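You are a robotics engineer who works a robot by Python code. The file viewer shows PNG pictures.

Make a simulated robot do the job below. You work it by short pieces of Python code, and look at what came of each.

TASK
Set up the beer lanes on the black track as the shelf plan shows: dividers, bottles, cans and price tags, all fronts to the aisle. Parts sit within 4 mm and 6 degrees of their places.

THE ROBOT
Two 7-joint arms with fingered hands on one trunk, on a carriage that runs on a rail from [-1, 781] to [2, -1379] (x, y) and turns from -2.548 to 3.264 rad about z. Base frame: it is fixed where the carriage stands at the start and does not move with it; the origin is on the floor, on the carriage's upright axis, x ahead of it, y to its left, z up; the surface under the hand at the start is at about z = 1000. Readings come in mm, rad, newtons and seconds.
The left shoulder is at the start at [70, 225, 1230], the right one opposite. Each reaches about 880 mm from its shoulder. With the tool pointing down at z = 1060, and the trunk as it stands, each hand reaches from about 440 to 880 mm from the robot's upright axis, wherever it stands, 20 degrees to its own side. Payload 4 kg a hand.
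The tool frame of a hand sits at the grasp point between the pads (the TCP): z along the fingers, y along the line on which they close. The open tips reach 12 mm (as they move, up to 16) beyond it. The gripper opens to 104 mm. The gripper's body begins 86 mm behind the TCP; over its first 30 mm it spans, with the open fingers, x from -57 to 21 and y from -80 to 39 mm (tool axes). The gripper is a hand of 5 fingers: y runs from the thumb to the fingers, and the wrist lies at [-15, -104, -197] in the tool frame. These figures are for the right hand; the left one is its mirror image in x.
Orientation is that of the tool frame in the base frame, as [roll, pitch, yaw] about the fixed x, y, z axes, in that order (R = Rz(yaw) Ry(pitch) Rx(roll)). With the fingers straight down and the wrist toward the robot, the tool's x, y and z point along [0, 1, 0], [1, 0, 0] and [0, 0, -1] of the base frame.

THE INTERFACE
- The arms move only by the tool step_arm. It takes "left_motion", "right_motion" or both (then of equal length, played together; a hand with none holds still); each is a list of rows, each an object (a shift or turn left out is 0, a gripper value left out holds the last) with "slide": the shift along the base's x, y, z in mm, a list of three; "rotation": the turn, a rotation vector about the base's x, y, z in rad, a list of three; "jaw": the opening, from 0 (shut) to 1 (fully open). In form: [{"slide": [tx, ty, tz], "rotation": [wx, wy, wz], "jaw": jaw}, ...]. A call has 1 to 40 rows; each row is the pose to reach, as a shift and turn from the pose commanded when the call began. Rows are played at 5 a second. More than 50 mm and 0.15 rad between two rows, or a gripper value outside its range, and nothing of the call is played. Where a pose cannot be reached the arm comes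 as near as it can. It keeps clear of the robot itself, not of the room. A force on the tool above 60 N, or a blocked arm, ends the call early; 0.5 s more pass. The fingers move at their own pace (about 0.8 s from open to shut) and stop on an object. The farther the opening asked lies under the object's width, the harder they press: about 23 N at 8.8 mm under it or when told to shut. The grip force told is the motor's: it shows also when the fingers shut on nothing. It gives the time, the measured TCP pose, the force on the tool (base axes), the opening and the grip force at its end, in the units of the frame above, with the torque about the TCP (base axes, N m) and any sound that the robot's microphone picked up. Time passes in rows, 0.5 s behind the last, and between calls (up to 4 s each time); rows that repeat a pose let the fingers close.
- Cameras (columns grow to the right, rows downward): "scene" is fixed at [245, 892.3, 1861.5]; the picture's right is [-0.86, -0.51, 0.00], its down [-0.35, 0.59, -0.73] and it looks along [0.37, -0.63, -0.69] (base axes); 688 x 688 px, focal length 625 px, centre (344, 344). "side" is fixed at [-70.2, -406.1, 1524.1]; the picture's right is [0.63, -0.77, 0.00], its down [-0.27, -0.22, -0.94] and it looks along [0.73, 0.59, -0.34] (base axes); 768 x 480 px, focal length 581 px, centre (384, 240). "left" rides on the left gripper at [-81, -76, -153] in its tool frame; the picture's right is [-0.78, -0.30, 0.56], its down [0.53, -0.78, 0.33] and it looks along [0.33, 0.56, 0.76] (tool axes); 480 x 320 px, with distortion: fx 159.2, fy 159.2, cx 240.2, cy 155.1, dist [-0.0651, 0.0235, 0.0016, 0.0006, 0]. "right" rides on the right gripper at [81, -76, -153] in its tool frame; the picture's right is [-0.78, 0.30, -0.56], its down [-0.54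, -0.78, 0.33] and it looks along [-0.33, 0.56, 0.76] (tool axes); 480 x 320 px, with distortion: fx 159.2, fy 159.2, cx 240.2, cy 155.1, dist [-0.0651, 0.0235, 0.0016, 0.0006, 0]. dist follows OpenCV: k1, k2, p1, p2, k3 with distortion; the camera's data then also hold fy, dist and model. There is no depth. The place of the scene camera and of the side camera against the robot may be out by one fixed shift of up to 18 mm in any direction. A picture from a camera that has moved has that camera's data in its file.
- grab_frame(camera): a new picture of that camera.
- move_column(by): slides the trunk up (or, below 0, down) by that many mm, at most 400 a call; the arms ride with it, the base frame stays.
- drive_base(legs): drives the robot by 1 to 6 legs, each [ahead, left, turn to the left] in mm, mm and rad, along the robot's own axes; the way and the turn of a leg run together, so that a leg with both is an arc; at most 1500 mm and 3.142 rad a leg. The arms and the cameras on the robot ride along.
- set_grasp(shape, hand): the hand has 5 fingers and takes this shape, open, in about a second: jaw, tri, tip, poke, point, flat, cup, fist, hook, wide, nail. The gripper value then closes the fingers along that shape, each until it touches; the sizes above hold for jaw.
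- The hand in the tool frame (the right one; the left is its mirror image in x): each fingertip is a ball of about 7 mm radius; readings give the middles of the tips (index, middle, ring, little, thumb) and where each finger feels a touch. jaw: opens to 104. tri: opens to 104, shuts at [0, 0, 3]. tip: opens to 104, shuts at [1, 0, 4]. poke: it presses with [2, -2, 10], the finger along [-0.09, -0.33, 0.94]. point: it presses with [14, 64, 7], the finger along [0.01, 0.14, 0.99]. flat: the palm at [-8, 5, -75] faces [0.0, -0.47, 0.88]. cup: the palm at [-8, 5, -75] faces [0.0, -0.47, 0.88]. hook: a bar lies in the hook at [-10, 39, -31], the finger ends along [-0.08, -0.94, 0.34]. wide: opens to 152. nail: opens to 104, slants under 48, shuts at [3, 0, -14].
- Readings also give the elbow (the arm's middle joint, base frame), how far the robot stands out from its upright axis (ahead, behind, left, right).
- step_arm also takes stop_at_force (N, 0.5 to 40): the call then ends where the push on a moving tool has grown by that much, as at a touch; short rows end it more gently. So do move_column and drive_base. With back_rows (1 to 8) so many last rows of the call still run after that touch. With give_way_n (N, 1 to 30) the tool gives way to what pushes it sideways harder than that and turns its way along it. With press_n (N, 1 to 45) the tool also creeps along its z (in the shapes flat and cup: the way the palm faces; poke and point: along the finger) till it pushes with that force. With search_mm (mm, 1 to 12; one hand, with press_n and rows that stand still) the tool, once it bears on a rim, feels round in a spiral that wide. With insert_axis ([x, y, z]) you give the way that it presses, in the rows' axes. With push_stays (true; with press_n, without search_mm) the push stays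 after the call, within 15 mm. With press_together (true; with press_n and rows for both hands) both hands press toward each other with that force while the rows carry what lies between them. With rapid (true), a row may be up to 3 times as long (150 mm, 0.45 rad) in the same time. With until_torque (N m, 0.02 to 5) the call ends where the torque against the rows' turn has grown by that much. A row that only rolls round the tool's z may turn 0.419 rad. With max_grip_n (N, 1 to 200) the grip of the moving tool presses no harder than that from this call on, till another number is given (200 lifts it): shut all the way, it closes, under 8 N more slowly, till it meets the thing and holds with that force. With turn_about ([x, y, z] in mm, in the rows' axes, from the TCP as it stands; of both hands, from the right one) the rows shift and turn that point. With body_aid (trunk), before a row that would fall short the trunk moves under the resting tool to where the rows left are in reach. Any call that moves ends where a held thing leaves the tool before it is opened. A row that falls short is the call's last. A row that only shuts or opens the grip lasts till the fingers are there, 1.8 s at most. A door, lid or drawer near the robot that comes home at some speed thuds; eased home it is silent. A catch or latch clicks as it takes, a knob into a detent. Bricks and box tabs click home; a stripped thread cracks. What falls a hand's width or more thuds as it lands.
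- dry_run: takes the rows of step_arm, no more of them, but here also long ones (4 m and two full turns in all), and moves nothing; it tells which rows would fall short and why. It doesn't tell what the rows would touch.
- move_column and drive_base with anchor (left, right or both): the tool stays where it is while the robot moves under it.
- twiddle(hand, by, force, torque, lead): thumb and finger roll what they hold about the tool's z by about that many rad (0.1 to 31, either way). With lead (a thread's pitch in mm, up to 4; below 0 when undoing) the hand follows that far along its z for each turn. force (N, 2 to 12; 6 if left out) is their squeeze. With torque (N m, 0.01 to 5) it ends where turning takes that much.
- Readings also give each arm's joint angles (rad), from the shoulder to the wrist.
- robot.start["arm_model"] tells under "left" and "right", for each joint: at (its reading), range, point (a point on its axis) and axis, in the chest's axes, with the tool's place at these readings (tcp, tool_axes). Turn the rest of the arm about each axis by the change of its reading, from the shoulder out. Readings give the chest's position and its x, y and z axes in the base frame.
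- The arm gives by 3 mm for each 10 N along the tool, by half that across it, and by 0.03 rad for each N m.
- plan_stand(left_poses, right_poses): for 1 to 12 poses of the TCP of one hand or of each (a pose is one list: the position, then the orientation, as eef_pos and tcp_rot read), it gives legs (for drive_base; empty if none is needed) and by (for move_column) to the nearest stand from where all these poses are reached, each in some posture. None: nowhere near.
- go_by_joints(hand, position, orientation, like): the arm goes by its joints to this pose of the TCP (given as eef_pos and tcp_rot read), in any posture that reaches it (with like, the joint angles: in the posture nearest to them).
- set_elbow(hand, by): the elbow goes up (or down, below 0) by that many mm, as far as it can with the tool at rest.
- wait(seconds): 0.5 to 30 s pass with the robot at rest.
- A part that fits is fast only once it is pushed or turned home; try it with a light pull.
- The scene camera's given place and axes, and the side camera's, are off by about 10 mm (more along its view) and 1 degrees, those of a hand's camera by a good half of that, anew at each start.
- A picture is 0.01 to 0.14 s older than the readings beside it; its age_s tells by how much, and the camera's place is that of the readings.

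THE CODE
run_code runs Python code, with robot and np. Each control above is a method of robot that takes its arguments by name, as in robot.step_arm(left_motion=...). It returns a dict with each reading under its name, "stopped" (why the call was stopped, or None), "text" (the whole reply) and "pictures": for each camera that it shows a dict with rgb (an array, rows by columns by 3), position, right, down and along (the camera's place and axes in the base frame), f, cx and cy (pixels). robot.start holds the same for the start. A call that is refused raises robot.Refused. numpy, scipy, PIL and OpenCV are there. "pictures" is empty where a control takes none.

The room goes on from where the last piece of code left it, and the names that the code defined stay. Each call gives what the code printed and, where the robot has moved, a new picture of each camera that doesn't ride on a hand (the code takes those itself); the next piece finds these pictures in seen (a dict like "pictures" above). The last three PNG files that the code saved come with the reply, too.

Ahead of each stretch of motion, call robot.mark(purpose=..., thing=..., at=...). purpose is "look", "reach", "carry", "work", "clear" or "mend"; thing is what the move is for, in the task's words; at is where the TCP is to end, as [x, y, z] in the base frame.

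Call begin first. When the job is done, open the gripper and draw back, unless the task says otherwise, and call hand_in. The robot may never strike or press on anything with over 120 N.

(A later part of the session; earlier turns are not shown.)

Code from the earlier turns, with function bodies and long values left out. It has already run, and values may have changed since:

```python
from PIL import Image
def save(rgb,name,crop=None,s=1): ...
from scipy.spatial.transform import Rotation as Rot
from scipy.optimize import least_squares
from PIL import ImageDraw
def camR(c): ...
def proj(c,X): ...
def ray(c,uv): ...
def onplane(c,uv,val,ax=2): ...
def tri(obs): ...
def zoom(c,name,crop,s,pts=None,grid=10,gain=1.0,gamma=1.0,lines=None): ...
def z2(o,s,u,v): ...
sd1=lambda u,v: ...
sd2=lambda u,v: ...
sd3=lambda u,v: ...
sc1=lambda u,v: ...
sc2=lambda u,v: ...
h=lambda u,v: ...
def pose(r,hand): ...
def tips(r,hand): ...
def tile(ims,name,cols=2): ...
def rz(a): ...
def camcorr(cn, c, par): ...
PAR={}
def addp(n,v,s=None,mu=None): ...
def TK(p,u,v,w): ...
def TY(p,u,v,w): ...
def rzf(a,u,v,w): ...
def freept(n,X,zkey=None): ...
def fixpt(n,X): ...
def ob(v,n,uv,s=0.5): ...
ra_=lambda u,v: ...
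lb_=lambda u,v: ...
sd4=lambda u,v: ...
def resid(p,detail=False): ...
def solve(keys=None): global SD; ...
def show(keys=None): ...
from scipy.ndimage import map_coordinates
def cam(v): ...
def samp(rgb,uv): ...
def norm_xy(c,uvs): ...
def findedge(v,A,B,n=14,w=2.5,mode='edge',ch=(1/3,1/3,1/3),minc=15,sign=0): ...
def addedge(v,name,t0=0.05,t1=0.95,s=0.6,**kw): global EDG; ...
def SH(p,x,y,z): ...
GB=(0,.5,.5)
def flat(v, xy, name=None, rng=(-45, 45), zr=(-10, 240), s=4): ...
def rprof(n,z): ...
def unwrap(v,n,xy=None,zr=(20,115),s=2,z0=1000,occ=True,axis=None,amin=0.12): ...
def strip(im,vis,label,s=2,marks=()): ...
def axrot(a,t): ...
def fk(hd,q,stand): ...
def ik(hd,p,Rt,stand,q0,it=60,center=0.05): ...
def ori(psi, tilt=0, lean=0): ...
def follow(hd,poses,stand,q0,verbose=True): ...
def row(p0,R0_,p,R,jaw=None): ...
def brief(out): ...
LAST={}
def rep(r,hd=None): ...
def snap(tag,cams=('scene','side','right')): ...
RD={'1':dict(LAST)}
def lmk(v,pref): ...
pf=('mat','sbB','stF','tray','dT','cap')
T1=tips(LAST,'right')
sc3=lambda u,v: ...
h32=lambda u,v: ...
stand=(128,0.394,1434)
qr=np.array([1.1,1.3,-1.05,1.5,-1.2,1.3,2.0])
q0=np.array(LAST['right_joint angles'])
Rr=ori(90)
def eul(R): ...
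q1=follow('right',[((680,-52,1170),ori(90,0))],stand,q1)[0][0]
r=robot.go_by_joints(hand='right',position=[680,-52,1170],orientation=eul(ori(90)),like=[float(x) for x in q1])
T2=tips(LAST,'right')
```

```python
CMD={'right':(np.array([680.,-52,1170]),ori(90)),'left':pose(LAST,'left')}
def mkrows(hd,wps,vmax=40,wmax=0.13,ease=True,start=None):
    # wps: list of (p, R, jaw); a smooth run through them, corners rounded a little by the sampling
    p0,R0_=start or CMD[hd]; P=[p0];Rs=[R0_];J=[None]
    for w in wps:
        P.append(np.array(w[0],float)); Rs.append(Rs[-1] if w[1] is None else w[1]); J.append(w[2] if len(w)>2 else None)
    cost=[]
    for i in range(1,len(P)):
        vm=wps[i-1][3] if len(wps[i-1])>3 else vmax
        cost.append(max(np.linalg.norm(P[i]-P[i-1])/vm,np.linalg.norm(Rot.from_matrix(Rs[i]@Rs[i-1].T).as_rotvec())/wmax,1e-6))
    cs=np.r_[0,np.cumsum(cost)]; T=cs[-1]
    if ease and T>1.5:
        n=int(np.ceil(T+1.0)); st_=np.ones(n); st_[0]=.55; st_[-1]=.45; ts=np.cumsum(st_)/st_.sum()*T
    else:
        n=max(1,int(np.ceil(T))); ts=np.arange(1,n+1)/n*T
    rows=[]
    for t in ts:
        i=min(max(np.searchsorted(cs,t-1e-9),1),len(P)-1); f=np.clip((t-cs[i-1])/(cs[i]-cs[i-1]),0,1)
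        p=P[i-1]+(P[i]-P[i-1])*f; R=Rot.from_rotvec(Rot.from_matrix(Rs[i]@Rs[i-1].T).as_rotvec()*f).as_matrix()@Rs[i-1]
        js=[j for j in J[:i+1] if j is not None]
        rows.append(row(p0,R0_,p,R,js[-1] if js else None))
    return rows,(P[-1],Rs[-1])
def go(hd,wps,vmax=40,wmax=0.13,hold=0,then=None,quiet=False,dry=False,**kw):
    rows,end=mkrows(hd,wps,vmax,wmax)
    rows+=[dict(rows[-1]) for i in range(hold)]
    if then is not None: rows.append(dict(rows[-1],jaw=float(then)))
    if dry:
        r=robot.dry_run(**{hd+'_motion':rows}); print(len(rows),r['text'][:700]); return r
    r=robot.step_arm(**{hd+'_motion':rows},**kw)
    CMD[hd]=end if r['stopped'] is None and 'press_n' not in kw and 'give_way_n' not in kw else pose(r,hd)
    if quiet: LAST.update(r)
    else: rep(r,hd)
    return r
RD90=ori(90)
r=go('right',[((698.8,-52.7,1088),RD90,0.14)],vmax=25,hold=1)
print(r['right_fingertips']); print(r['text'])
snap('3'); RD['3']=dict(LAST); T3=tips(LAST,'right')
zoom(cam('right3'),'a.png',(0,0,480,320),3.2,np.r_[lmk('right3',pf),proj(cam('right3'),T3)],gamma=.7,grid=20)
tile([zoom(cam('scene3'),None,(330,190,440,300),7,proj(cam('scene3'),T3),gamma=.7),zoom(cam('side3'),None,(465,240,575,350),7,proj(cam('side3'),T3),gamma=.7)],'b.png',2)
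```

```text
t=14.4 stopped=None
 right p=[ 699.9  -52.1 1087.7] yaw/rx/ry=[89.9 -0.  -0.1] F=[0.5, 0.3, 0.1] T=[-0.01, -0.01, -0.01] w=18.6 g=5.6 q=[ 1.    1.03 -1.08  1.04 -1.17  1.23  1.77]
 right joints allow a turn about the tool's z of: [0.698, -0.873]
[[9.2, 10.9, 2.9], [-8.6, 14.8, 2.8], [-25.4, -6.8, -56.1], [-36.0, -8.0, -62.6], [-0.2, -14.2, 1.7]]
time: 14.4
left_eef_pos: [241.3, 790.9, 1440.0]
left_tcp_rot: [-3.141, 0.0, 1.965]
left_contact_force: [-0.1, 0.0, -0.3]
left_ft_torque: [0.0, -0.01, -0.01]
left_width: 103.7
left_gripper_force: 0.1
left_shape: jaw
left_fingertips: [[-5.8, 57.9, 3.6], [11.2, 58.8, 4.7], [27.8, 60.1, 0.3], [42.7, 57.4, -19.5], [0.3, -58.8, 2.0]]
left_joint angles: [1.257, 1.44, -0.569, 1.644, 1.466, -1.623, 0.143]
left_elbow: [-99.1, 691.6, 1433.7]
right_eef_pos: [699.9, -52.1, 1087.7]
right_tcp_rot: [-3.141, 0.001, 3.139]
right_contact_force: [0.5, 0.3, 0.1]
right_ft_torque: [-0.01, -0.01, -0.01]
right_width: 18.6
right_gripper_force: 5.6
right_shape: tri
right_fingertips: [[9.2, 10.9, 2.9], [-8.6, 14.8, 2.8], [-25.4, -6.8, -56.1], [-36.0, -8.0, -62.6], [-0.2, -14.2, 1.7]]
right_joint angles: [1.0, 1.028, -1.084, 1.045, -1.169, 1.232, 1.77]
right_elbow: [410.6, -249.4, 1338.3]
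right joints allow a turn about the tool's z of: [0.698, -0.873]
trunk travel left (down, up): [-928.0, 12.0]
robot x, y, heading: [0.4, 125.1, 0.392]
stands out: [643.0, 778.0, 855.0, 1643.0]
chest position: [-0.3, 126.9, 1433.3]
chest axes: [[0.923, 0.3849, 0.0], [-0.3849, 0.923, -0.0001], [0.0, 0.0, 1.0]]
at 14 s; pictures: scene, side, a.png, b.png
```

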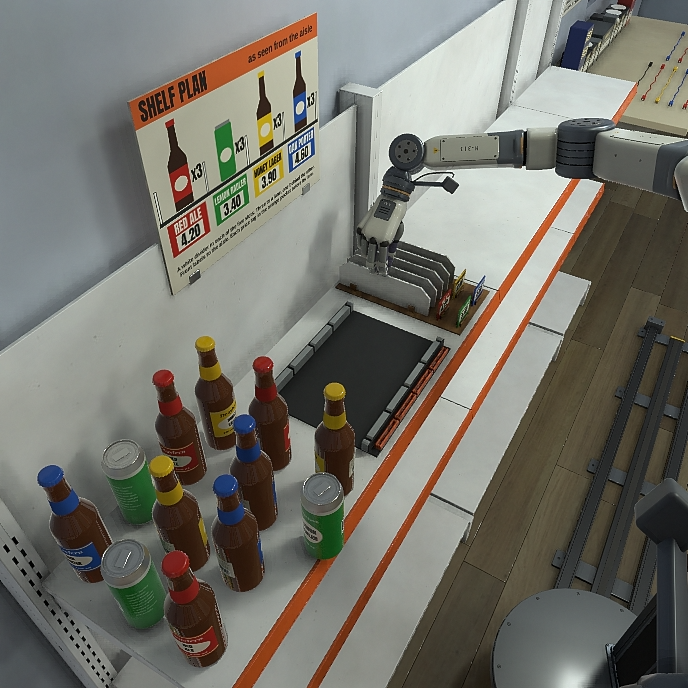

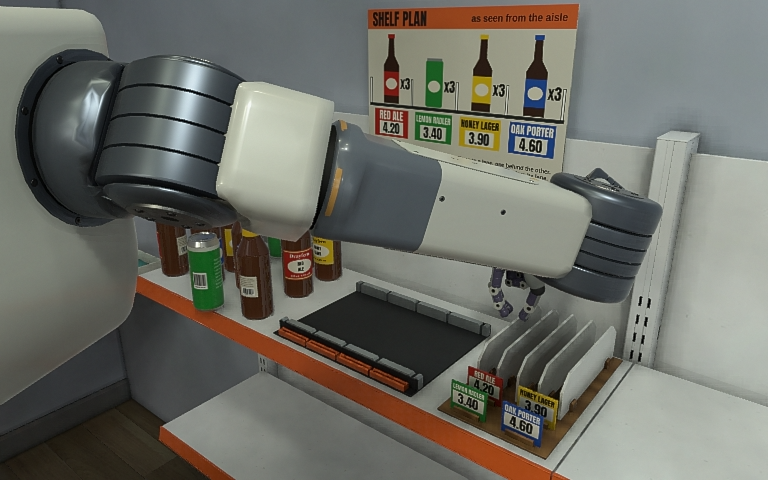

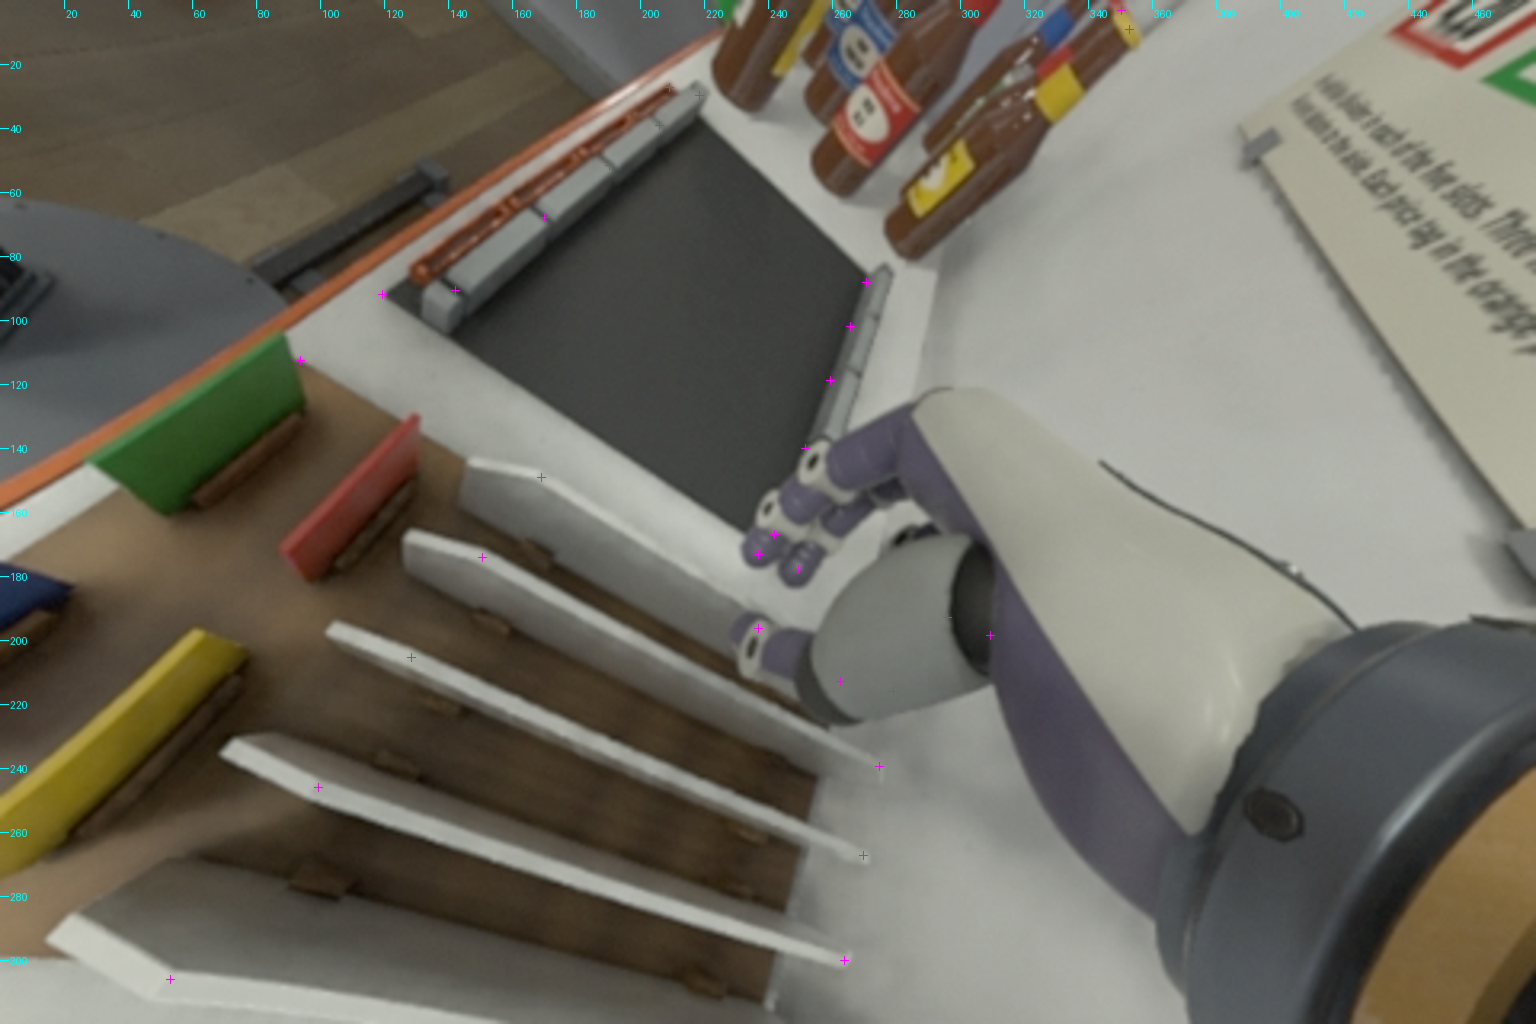

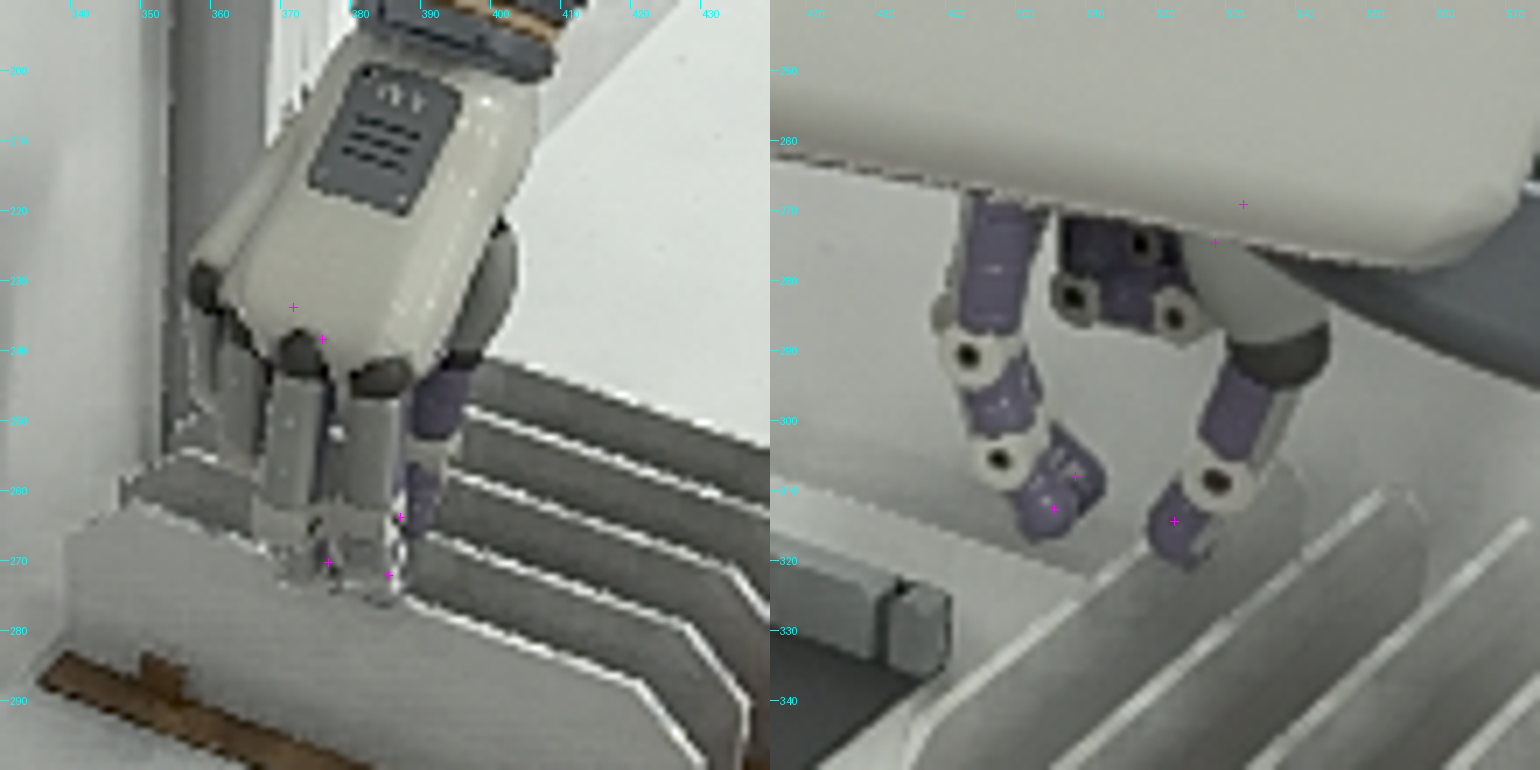

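```python
p,R=pose(LAST,'right'); c=cam('side3'); f=lambda u,v:z2((465,240),7,u-770,v)
for n,uv,x in [('thumb IP',f(1217,481),-9),('thumb tip',f(1180,535),0),('thumb MCP',f(1280,355),0),('idx DIP',f(999,459),-17),('idx PIP',f(968,355),-17),('idx tip',f(1047,512),-9),('ring PIP',f(1075,297),17),('ring DIP',f(1175,317),17)]:
    X=onplane(c,uv,p[0]+x,0); print(n,(X-p)@R)
def ortho(v,z,xr,yr,s=6,gamma=.6,plane=None,grid=10):
    # top view; picture right = -y, up = +x
    c=cam(v); xs=np.arange(xr[1],xr[0],-1/s)-.5/s; ys=np.arange(yr[1],yr[0],-1/s)-.5/s
    Y,X=np.meshgrid(ys,xs); Pw=np.stack([X,Y,0*X+z],-1)
    uv=proj(c,Pw.reshape(-1,3))
    im=np.stack([map_coordinates(c['rgb'][...,k].astype(float),[uv[:,1]-.5,uv[:,0]-.5],order=3,mode='constant') for k in range(3)],-1).reshape(X.shape+(3,))
    I=Image.fromarray((255*(np.clip(im,0,255)/255)**gamma).astype(np.uint8)); d=ImageDraw.Draw(I)
    for x in range(int(np.ceil(xr[0]/grid))*grid,int(xr[1]),grid): d.line([0,(xr[1]-x)*s,10,(xr[1]-x)*s],fill=(0,255,255)); d.text((12,(xr[1]-x)*s-5),str(x),fill=(0,255,255))
    for y in range(int(np.ceil(yr[0]/grid))*grid,int(yr[1]),grid): d.line([(yr[1]-y)*s,0,(yr[1]-y)*s,10],fill=(0,255,255)); d.text(((yr[1]-y)*s-8,11),str(y),fill=(0,255,255))
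    d.text((50,I.height-12),v,fill=(255,255,0))
    return I
zt=PAR['z0']+PAR['hr']
tile([ortho(v,zt,(505,550),(5,125)) for v in ['right0','right2','right3','scene1','side0']]+[ortho('left0',zt,(505,550),(205,325))],'a.png')
tile([ortho(v,zt,(720,765),(5,125)) for v in ['right0','right2','right1','scene1','side0']]+[ortho('left0',zt,(720,765),(205,325))],'b.png')
```

```text
thumb IP [  8.9 -27.4 -16.3]
thumb tip [ -0.  -15.8   4.4]
thumb MCP [ -0.1 -35.2 -45.9]
idx DIP [17.  21.6 -9.6]
idx PIP [ 17.   31.1 -32.7]
idx tip [ 9.  12.7  4.2]
ring PIP [-17.   22.6 -37.5]
ring DIP [-17.   -2.4 -39.6]
at 14 s; pictures: a.png, b.png
```

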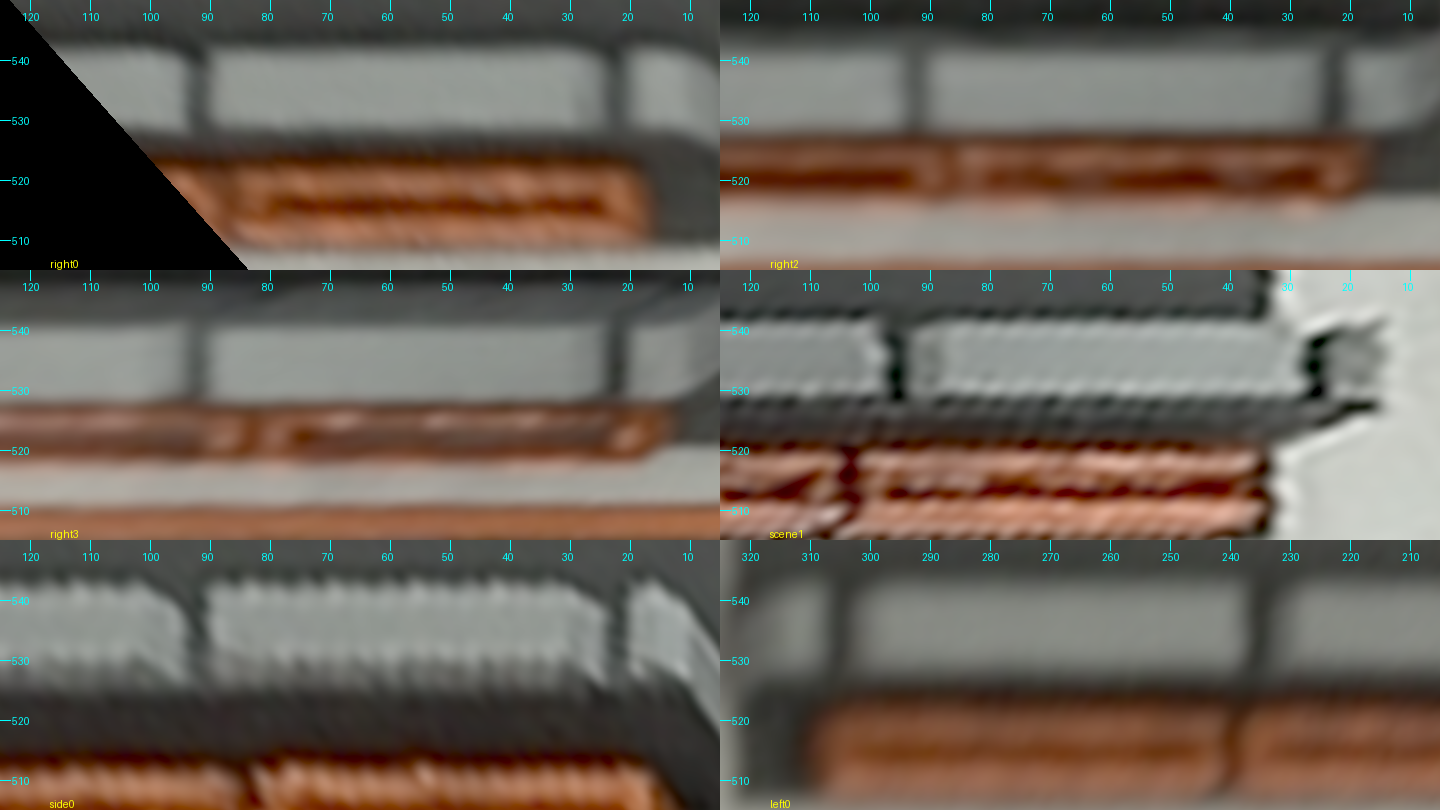

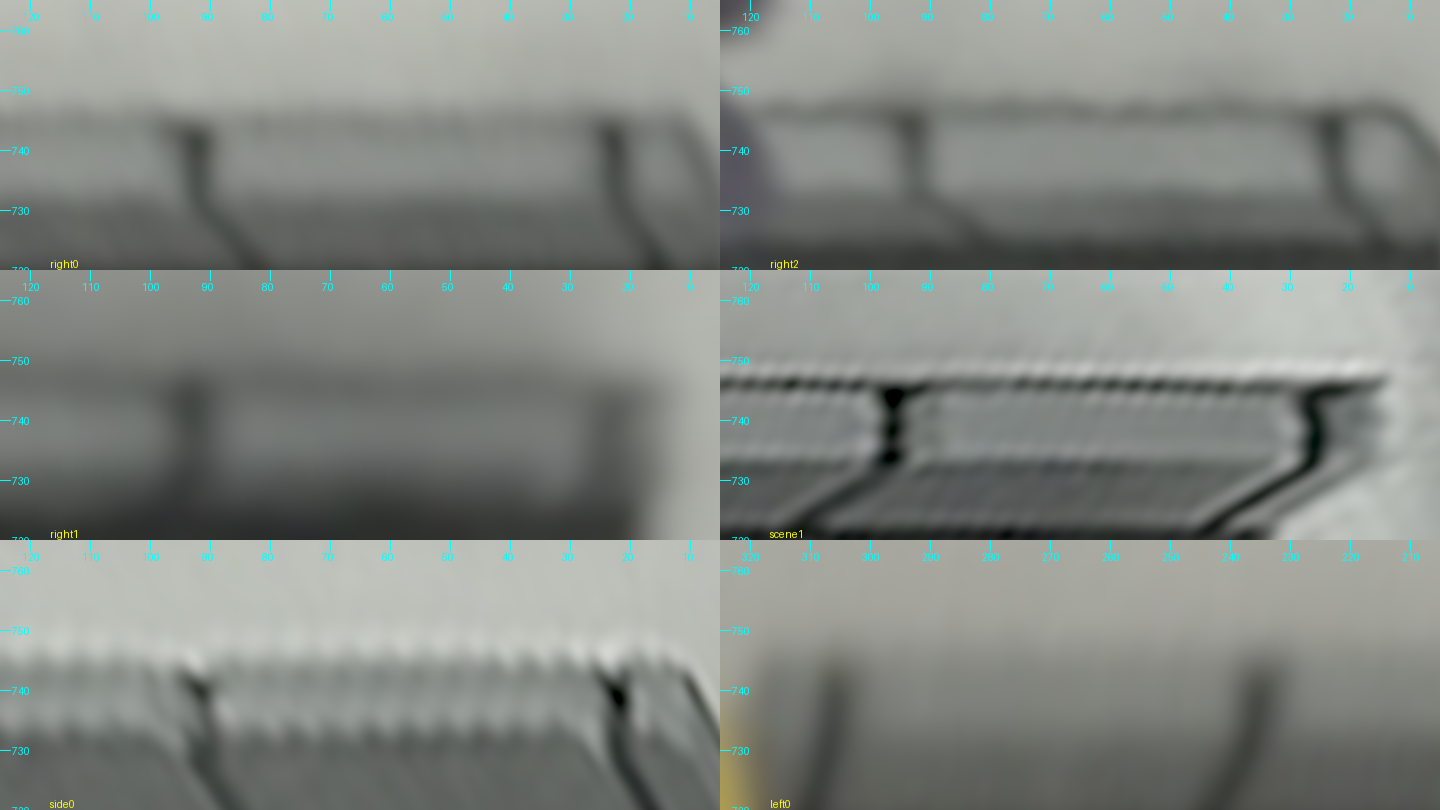

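```python
r=go('right',[((698.8,-51.5,1061.5),RD90)],vmax=12,stop_at_force=5)
print(r['right_fingertips'],[l for l in r['text'].split('\n') if 'touch' in l or 'feel' in l])
snap('4'); RD['4']=dict(LAST); T4=tips(LAST,'right')
tile([zoom(cam('right4'),None,(180,130,290,240),7,proj(cam('right4'),T4),gamma=.7),zoom(cam('side4'),None,(465,270,575,380),7,proj(cam('side4'),T4),gamma=.7)],'b.png',2)
```

```text
t=15.9 stopped=None
 right p=[ 697.8  -52.2 1063. ] yaw/rx/ry=[89.9 -0.   0.1] F=[0.1, 0.1, 0.3] T=[-0.01, -0.02, 0.02] w=14.3 g=0.1 q=[ 0.96  1.   -1.09  1.   -1.16  1.2   1.73]
 right joints allow a turn about the tool's z of: [0.698, -0.698]
[[9.0, 14.0, 4.0], [-8.7, 14.1, 3.4], [-24.3, -7.3, -54.6], [-36.0, -8.0, -62.6], [-0.7, -14.9, 2.8]] []
at 16 s; pictures: scene, side, b.png
```

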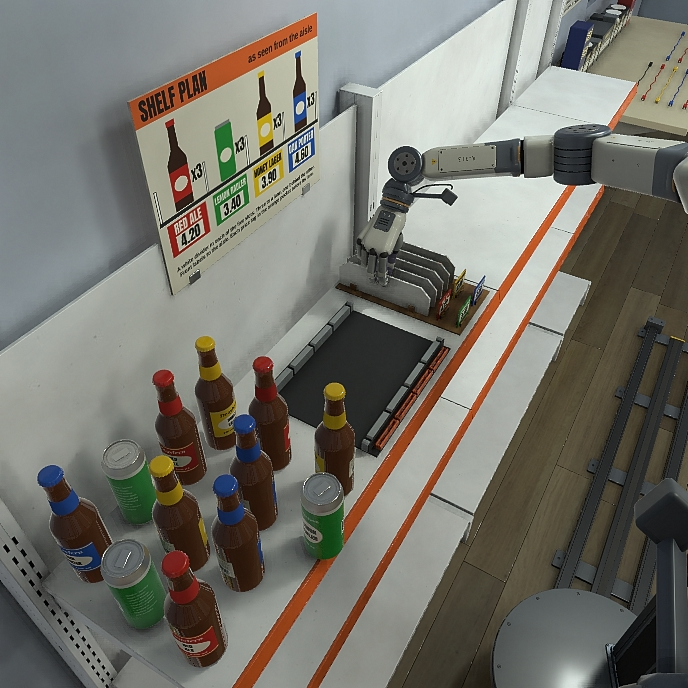

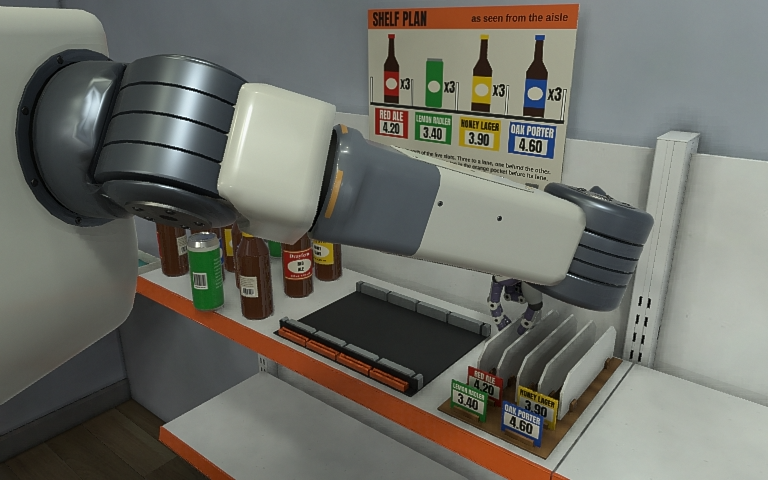

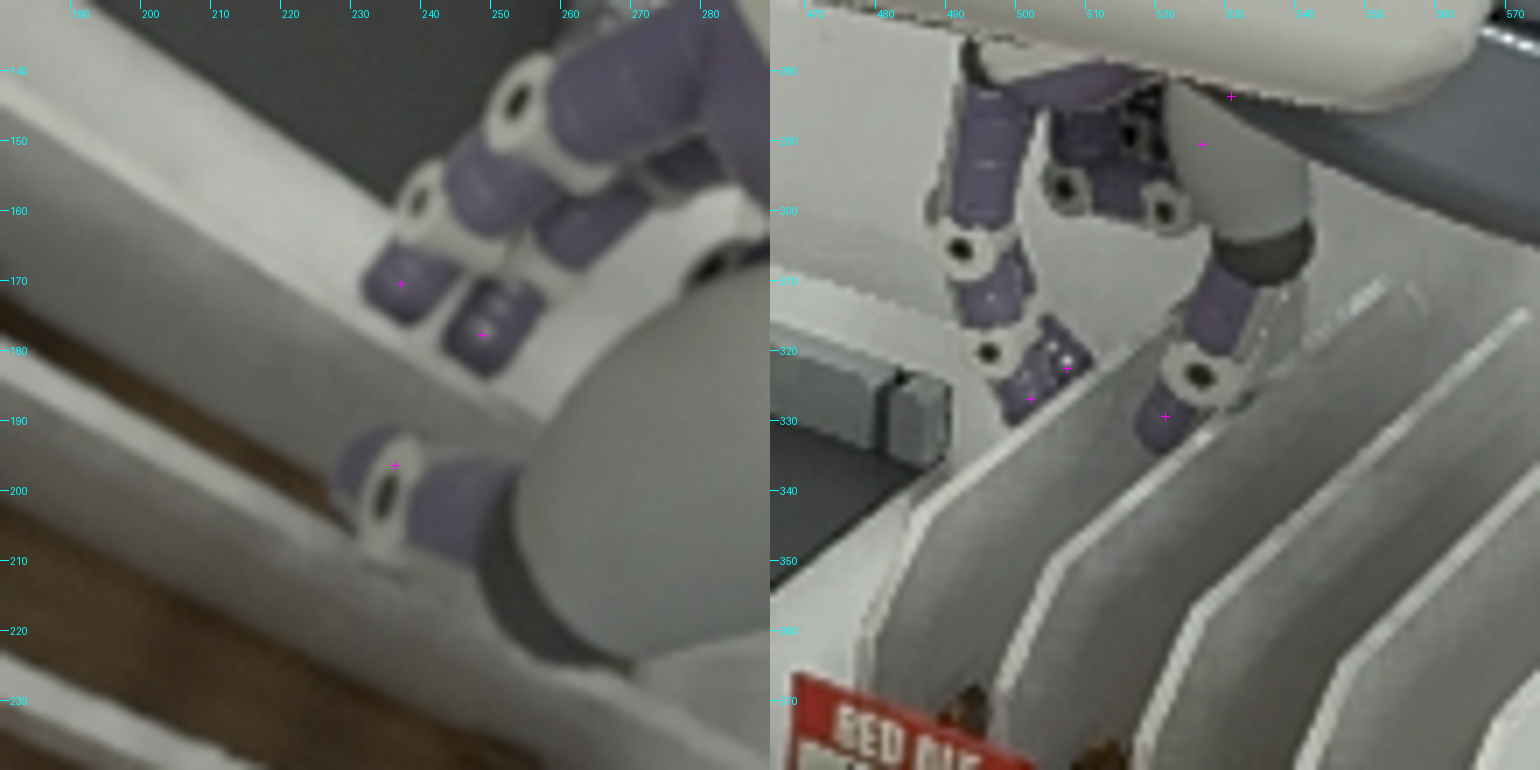

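```python
robot.mark(purpose='carry',thing='first divider',at=[637,305,1062])
r=go('right',[((698.8,-52.0,1060),RD90,0.07)],then=0)
print(r['right_fingertips'],[l for l in r['text'].split('\n') if 'touch' in l or 'feel' in l])
snap('5'); RD['5']=dict(LAST)
r=go('right',[((698.8,-52.0,1078),RD90,None,10),((698.8,-52.0,1104),RD90,None,20)])
print(r['right_fingertips'])
snap('6'); RD['6']=dict(LAST)
tile([zoom(cam('right5'),None,(100,80,330,260),3.3,gamma=.7),zoom(cam('right6'),None,(100,80,330,260),3.3,gamma=.7),zoom(cam('side6'),None,(455,260,585,390),4.5,gamma=.7),zoom(cam('scene6'),None,(325,210,455,330),5,gamma=.7)],'b.png',2)
```

```text
t=17.1 stopped=None
 right p=[ 698.1  -51.9 1059.7] yaw/rx/ry=[89.9 -0.  -0.1] F=[0.0, 0.0, 1.0] T=[0.05, 0.02, 0.02] w=0.5 g=22.7 q=[ 0.96  1.   -1.09  1.   -1.16  1.2   1.72]
 right_touch: [[8.7, 2.0, 4.0], [-9.5, 1.8, 4.5], None, None, [0.0, -1.9, 2.8]]
 right joints allow a turn about the tool's z of: [0.698, -0.698]
[[9.5, 5.8, 3.9], [-9.2, 7.2, 3.3], [-24.9, -7.8, -57.4], [-35.9, -7.8, -62.4], [0.2, -6.4, 2.6]] ['right_touch: [[8.7, 2.0, 4.0], [-9.5, 1.8, 4.5], -, -, [0.0, -1.9, 2.8]]']
t=18.6 stopped=None
 right p=[ 698.6  -50.4 1105.2] yaw/rx/ry=[89.9 -0.  -0.1] F=[-0.6, -0.5, -0.9] T=[-0.04, 0.03, 0.01] w=0.2 g=22.7 q=[ 1.02  1.05 -1.08  1.08 -1.18  1.25  1.8 ]
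 right_touch: [[8.6, 2.0, 4.0], [-5.8, 1.4, 3.6], None, None, [0.3, -1.1, 2.7]]
 right joints allow a turn about the tool's z of: [0.698, -1.047]
[[8.1, 6.5, 4.1], [-6.5, 6.1, 2.6], [-24.5, -5.2, -64.3], [-36.6, -5.0, -70.5], [1.1, -6.2, 3.2]]
at 19 s; pictures: scene, side, b.png
```

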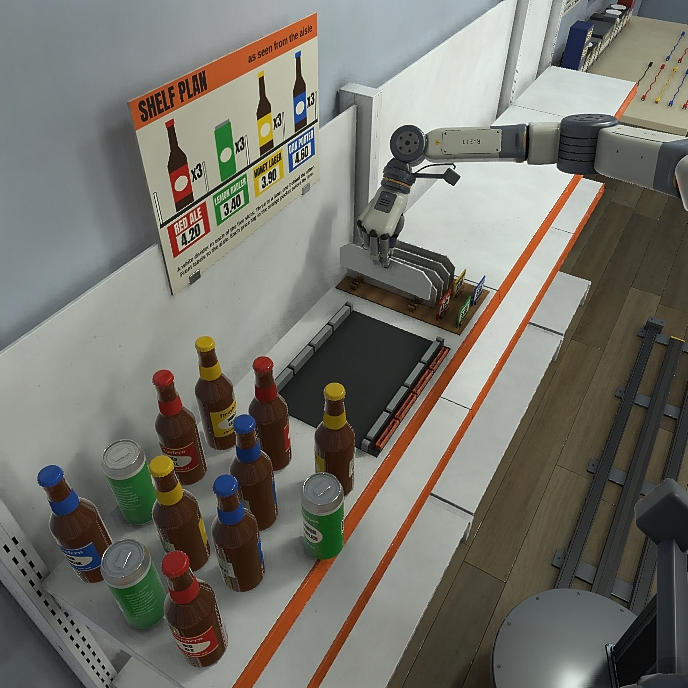

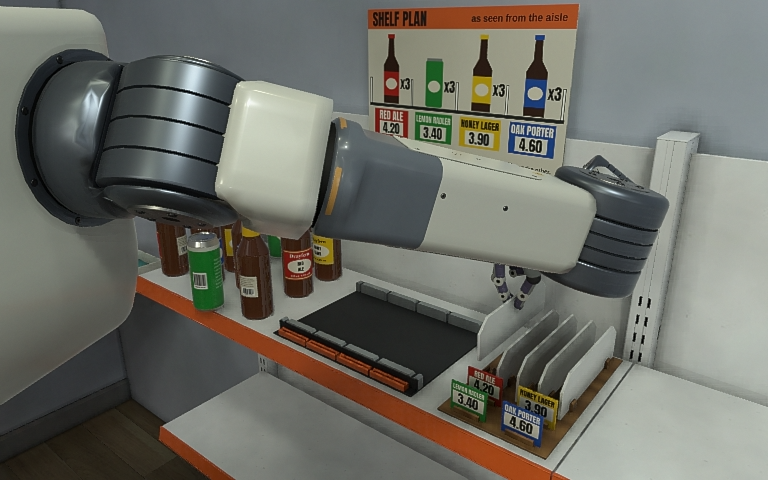

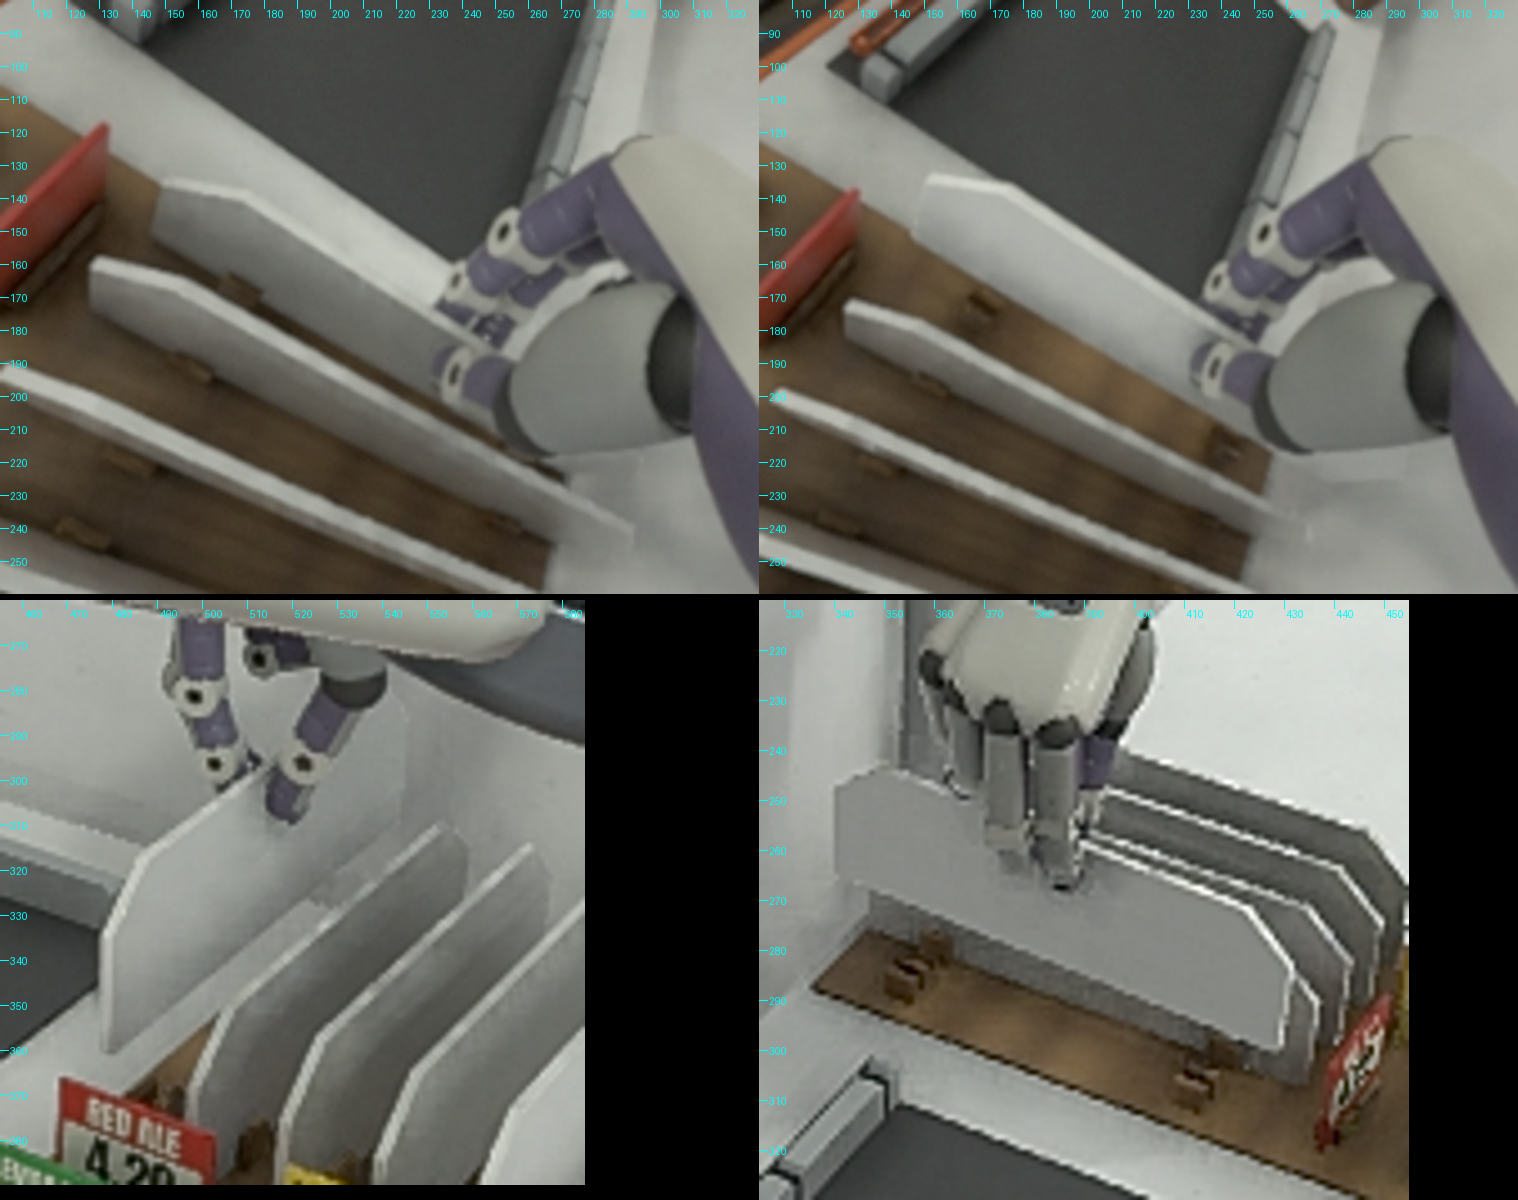

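```python
r=go('right',[((697,-5,1108),RD90),((642,270,1108),RD90),((637.2,304.8,1096),RD90,None,25)])
print(r['right_fingertips'])
snap('7'); RD['7']=dict(LAST)
DL,DH,DC,DT=106.8,67.8,21.5,2.0
def divpts(T,side=0):
    # outline in the divider's frame: origin at the middle of the bottom edge
    o=np.array([[-DL,0,0],[-DL,0,PAR['dsh']],[-PAR['dtl'],0,DH],[PAR['dtl'],0,DH],[DL,0,PAR['dsh']],[DL,0,0],[-DL,0,0]],float); o[:,1]=side*DT
    return T[0]+o@T[1].T
def dense(c,Pts,n=8):
    Q=np.concatenate([Pts[i]+(Pts[i+1]-Pts[i])*np.linspace(0,1,n)[:,None] for i in range(len(Pts)-1)]); return proj(c,Q)
def showdiv(tag,T,name='b.png',lines=True):
    ims=[]
    for cn,sd,wh,s in [('right',-1,(210,170),3.6),('side',-1,(130,105),5.8),('scene',1,(160,130),4.7)]:
        c=cam(cn+tag); L=dense(c,divpts(T,sd)); m=(L.min(0)+L.max(0))/2
        cr=(int(m[0]-wh[0]/2),int(m[1]-wh[1]/2)); cr=cr+(cr[0]+wh[0],cr[1]+wh[1])
        ims.append(zoom(c,None,cr,s,proj(c,divpts(T,sd)) if lines else None,gamma=.7))
    tile(ims,name,2)
T=(np.array([637.2,304.8,1096-59.2]),np.eye(3)); showdiv('7',T)
```

```text
t=21.4 stopped=None
 right p=[ 635.5  305.1 1098. ] yaw/rx/ry=[89.9 -0.  -0.1] F=[0.1, -0.3, -0.9] T=[0.01, -0.01, 0.02] w=0.2 g=22.9 q=[ 1.17  0.45 -1.27  1.13 -1.56  0.99  2.48]
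 right_touch: [[9.6, 2.6, 3.6], [-8.9, 2.3, 2.7], None, None, [1.1, -1.3, 2.7]]
 right joints allow a turn about the tool's z of: [0.349, -0.698]
[[8.1, 6.5, 4.1], [-8.2, 6.3, 3.6], [-24.7, -4.2, -66.3], [-36.6, -5.0, -70.5], [1.1, -6.2, 3.2]]
at 21 s; pictures: scene, side, b.png
```

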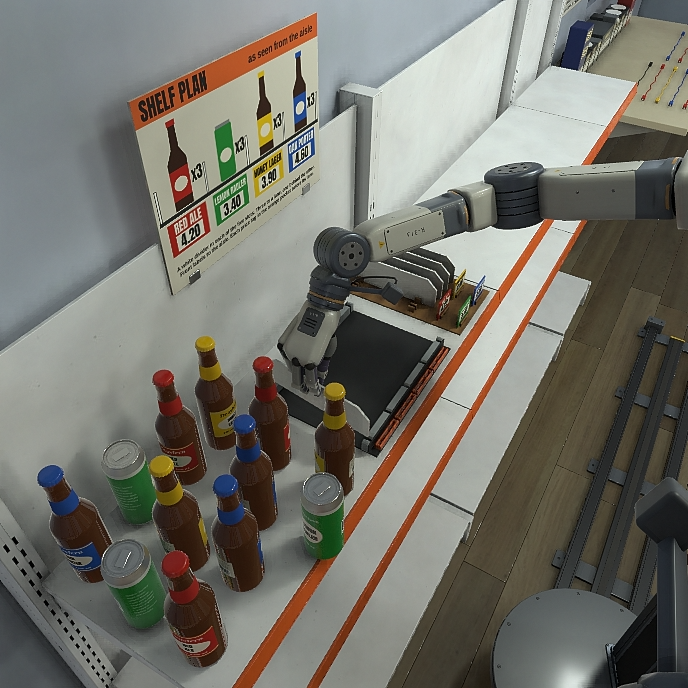

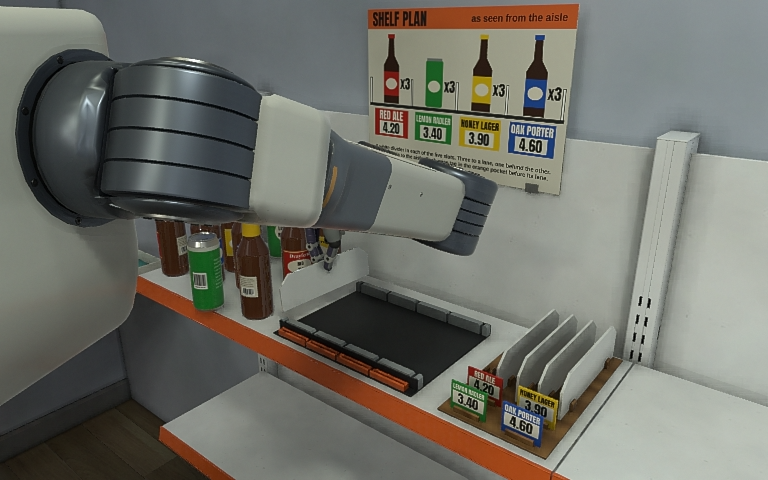

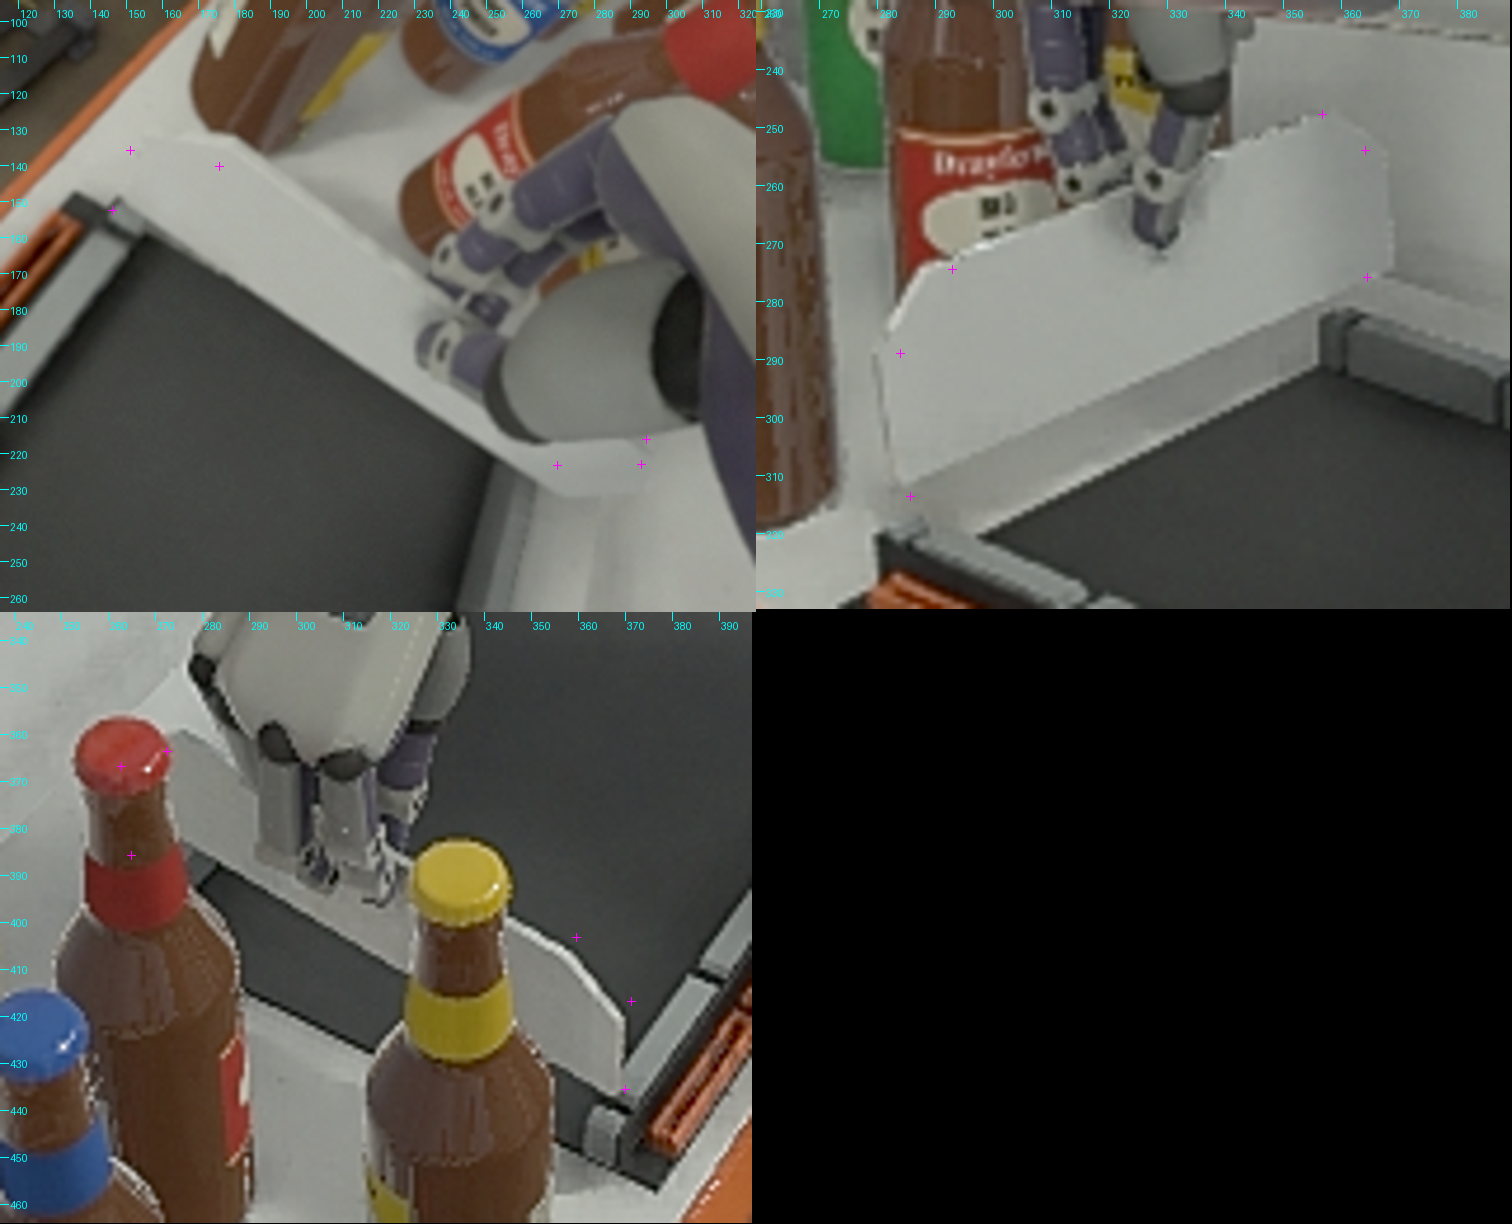

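```python
PAR['tx']=637.2; PAR['ri']=95.3; PAR['ro']=108.5
def divT(x): return (np.array(x[:3]),Rot.from_rotvec(np.array(x[3:])/100).as_matrix())
SIDE={'right':-1,'side':-1,'scene':1}
def fitdiv(tag,x0,pts=(),edges=(),prior=(30,30,30,20,20,20)):
    x0=np.array(x0,float)
    def f(x):
        T=divT(x); r=[(x-x0)/np.array(prior)]
        for cn,k,uv in pts: r.append((proj(cam(cn+tag),divpts(T,SIDE[cn])[k])[0]-uv)/.6)
        for cn,k,sd,xy,s in edges:
            Q=divpts(T,sd); c=cam(cn+tag); R=camR(c); nn=np.cross(R@(Q[k]-c['position']),R@(Q[k+1]-c['position'])); nn/=np.hypot(nn[0],nn[1])
            r.append((xy@nn[:2]+nn[2])*c['f']/s)
        return np.concatenate(r)
    s=least_squares(f,x0,loss='soft_l1'); T=divT(s.x); Q=divpts(T)
    print('div',s.x[:3],'roll/pitch/yaw deg',np.degrees(s.x[3:]/100),'sd',np.sqrt(np.diag(np.linalg.inv(s.jac.T@s.jac))),'rms %.2f'%np.sqrt(np.mean(s.fun[6:]**2)),'ends',Q[0],Q[5])
    return s.x
a=lambda u,v:z2((115,94),3.6,u,v); b=lambda u,v:z2((259,228),5.8,u-756,v); c_=lambda u,v:z2((227,334),4.7,u,v-612)
pts=[('right',5,a(565,495)),('side',0,b(903,486)),('side',1,b(885,340)),('side',2,b(930,267)),('side',3,b(1340,117)),('side',4,b(1387,150)),('side',5,b(1394,268)),('scene',0,c_(619,1095)),('scene',1,c_(622,1020)),('scene',2,c_(565,955)),('scene',3,c_(181,730))]
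x=fitdiv('7',[637,305,1037,0,0,0],pts)
def divedges(tag,x,spec,w=2):
    T=divT(x); E=[]
    for cn,k,sd,t0,t1 in spec:
        Q=divpts(T,sd); A,B=Q[k],Q[k+1]; uv=findedge(cn+tag,A+(B-A)*t0,A+(B-A)*t1,n=8,w=w,minc=18)
        if len(uv)>=3: E.append((cn,k,sd,norm_xy(cam(cn+tag),uv),.8))
        else: print('none',cn,k)
    return E
E=divedges('7',x,[('right',5,-1,.15,.85),('right',2,1,.02,.25),('side',5,-1,.05,.95),('side',2,1,.03,.2),('side',1,1,.2,.8),('scene',5,1,.15,.55),('scene',5,1,.87,.97),('scene',0,-1,.1,.9),('scene',1,-1,.1,.9),('scene',2,-1,.02,.12)])
x=fitdiv('7',x,pts,E); showdiv('7',divT(x))
print([np.round(proj(cam(cn+'7'),divpts(divT(x),SIDE[cn])[k])[0]-uv,1) for cn,k,uv in pts])
zoom(cam('right7'),'a.png',(0,100,320,320),4.5,lmk('right7',pf),gamma=.7,grid=20)
```

```text
div [ 648.1  307.6 1034.2] roll/pitch/yaw deg [-5.3 -0.2 -5.7] sd [1.1 2.3 1.1 4.1 1.  1.4] rms 2.60 ends [ 541.8  318.1 1033.4] [ 754.3  297.1 1034.9]
none right 5
none right 2
none scene 5
none scene 5
none scene 0
none scene 1
div [ 647.4  309.  1034.5] roll/pitch/yaw deg [-2.6 -0.8 -5.9] sd [0.8 1.4 0.7 2.2 0.8 1. ] rms 2.03 ends [ 541.2  320.  1032.7] [ 753.6  298.1 1036.3]
[array([ 1., -2.]), array([ 0.1, -0.8]), array([ 0.5, -0. ]), array([ 1.8, -1.6]), array([ 0.3, -1.1]), array([ 0.9, -0.5]), array([0.9, 1.1]), array([1. , 3.9]), array([0.8, 2.4]), array([1.8, 1.9]), array([3.2, 2.5])]
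at 21 s; pictures: b.png, a.png
```

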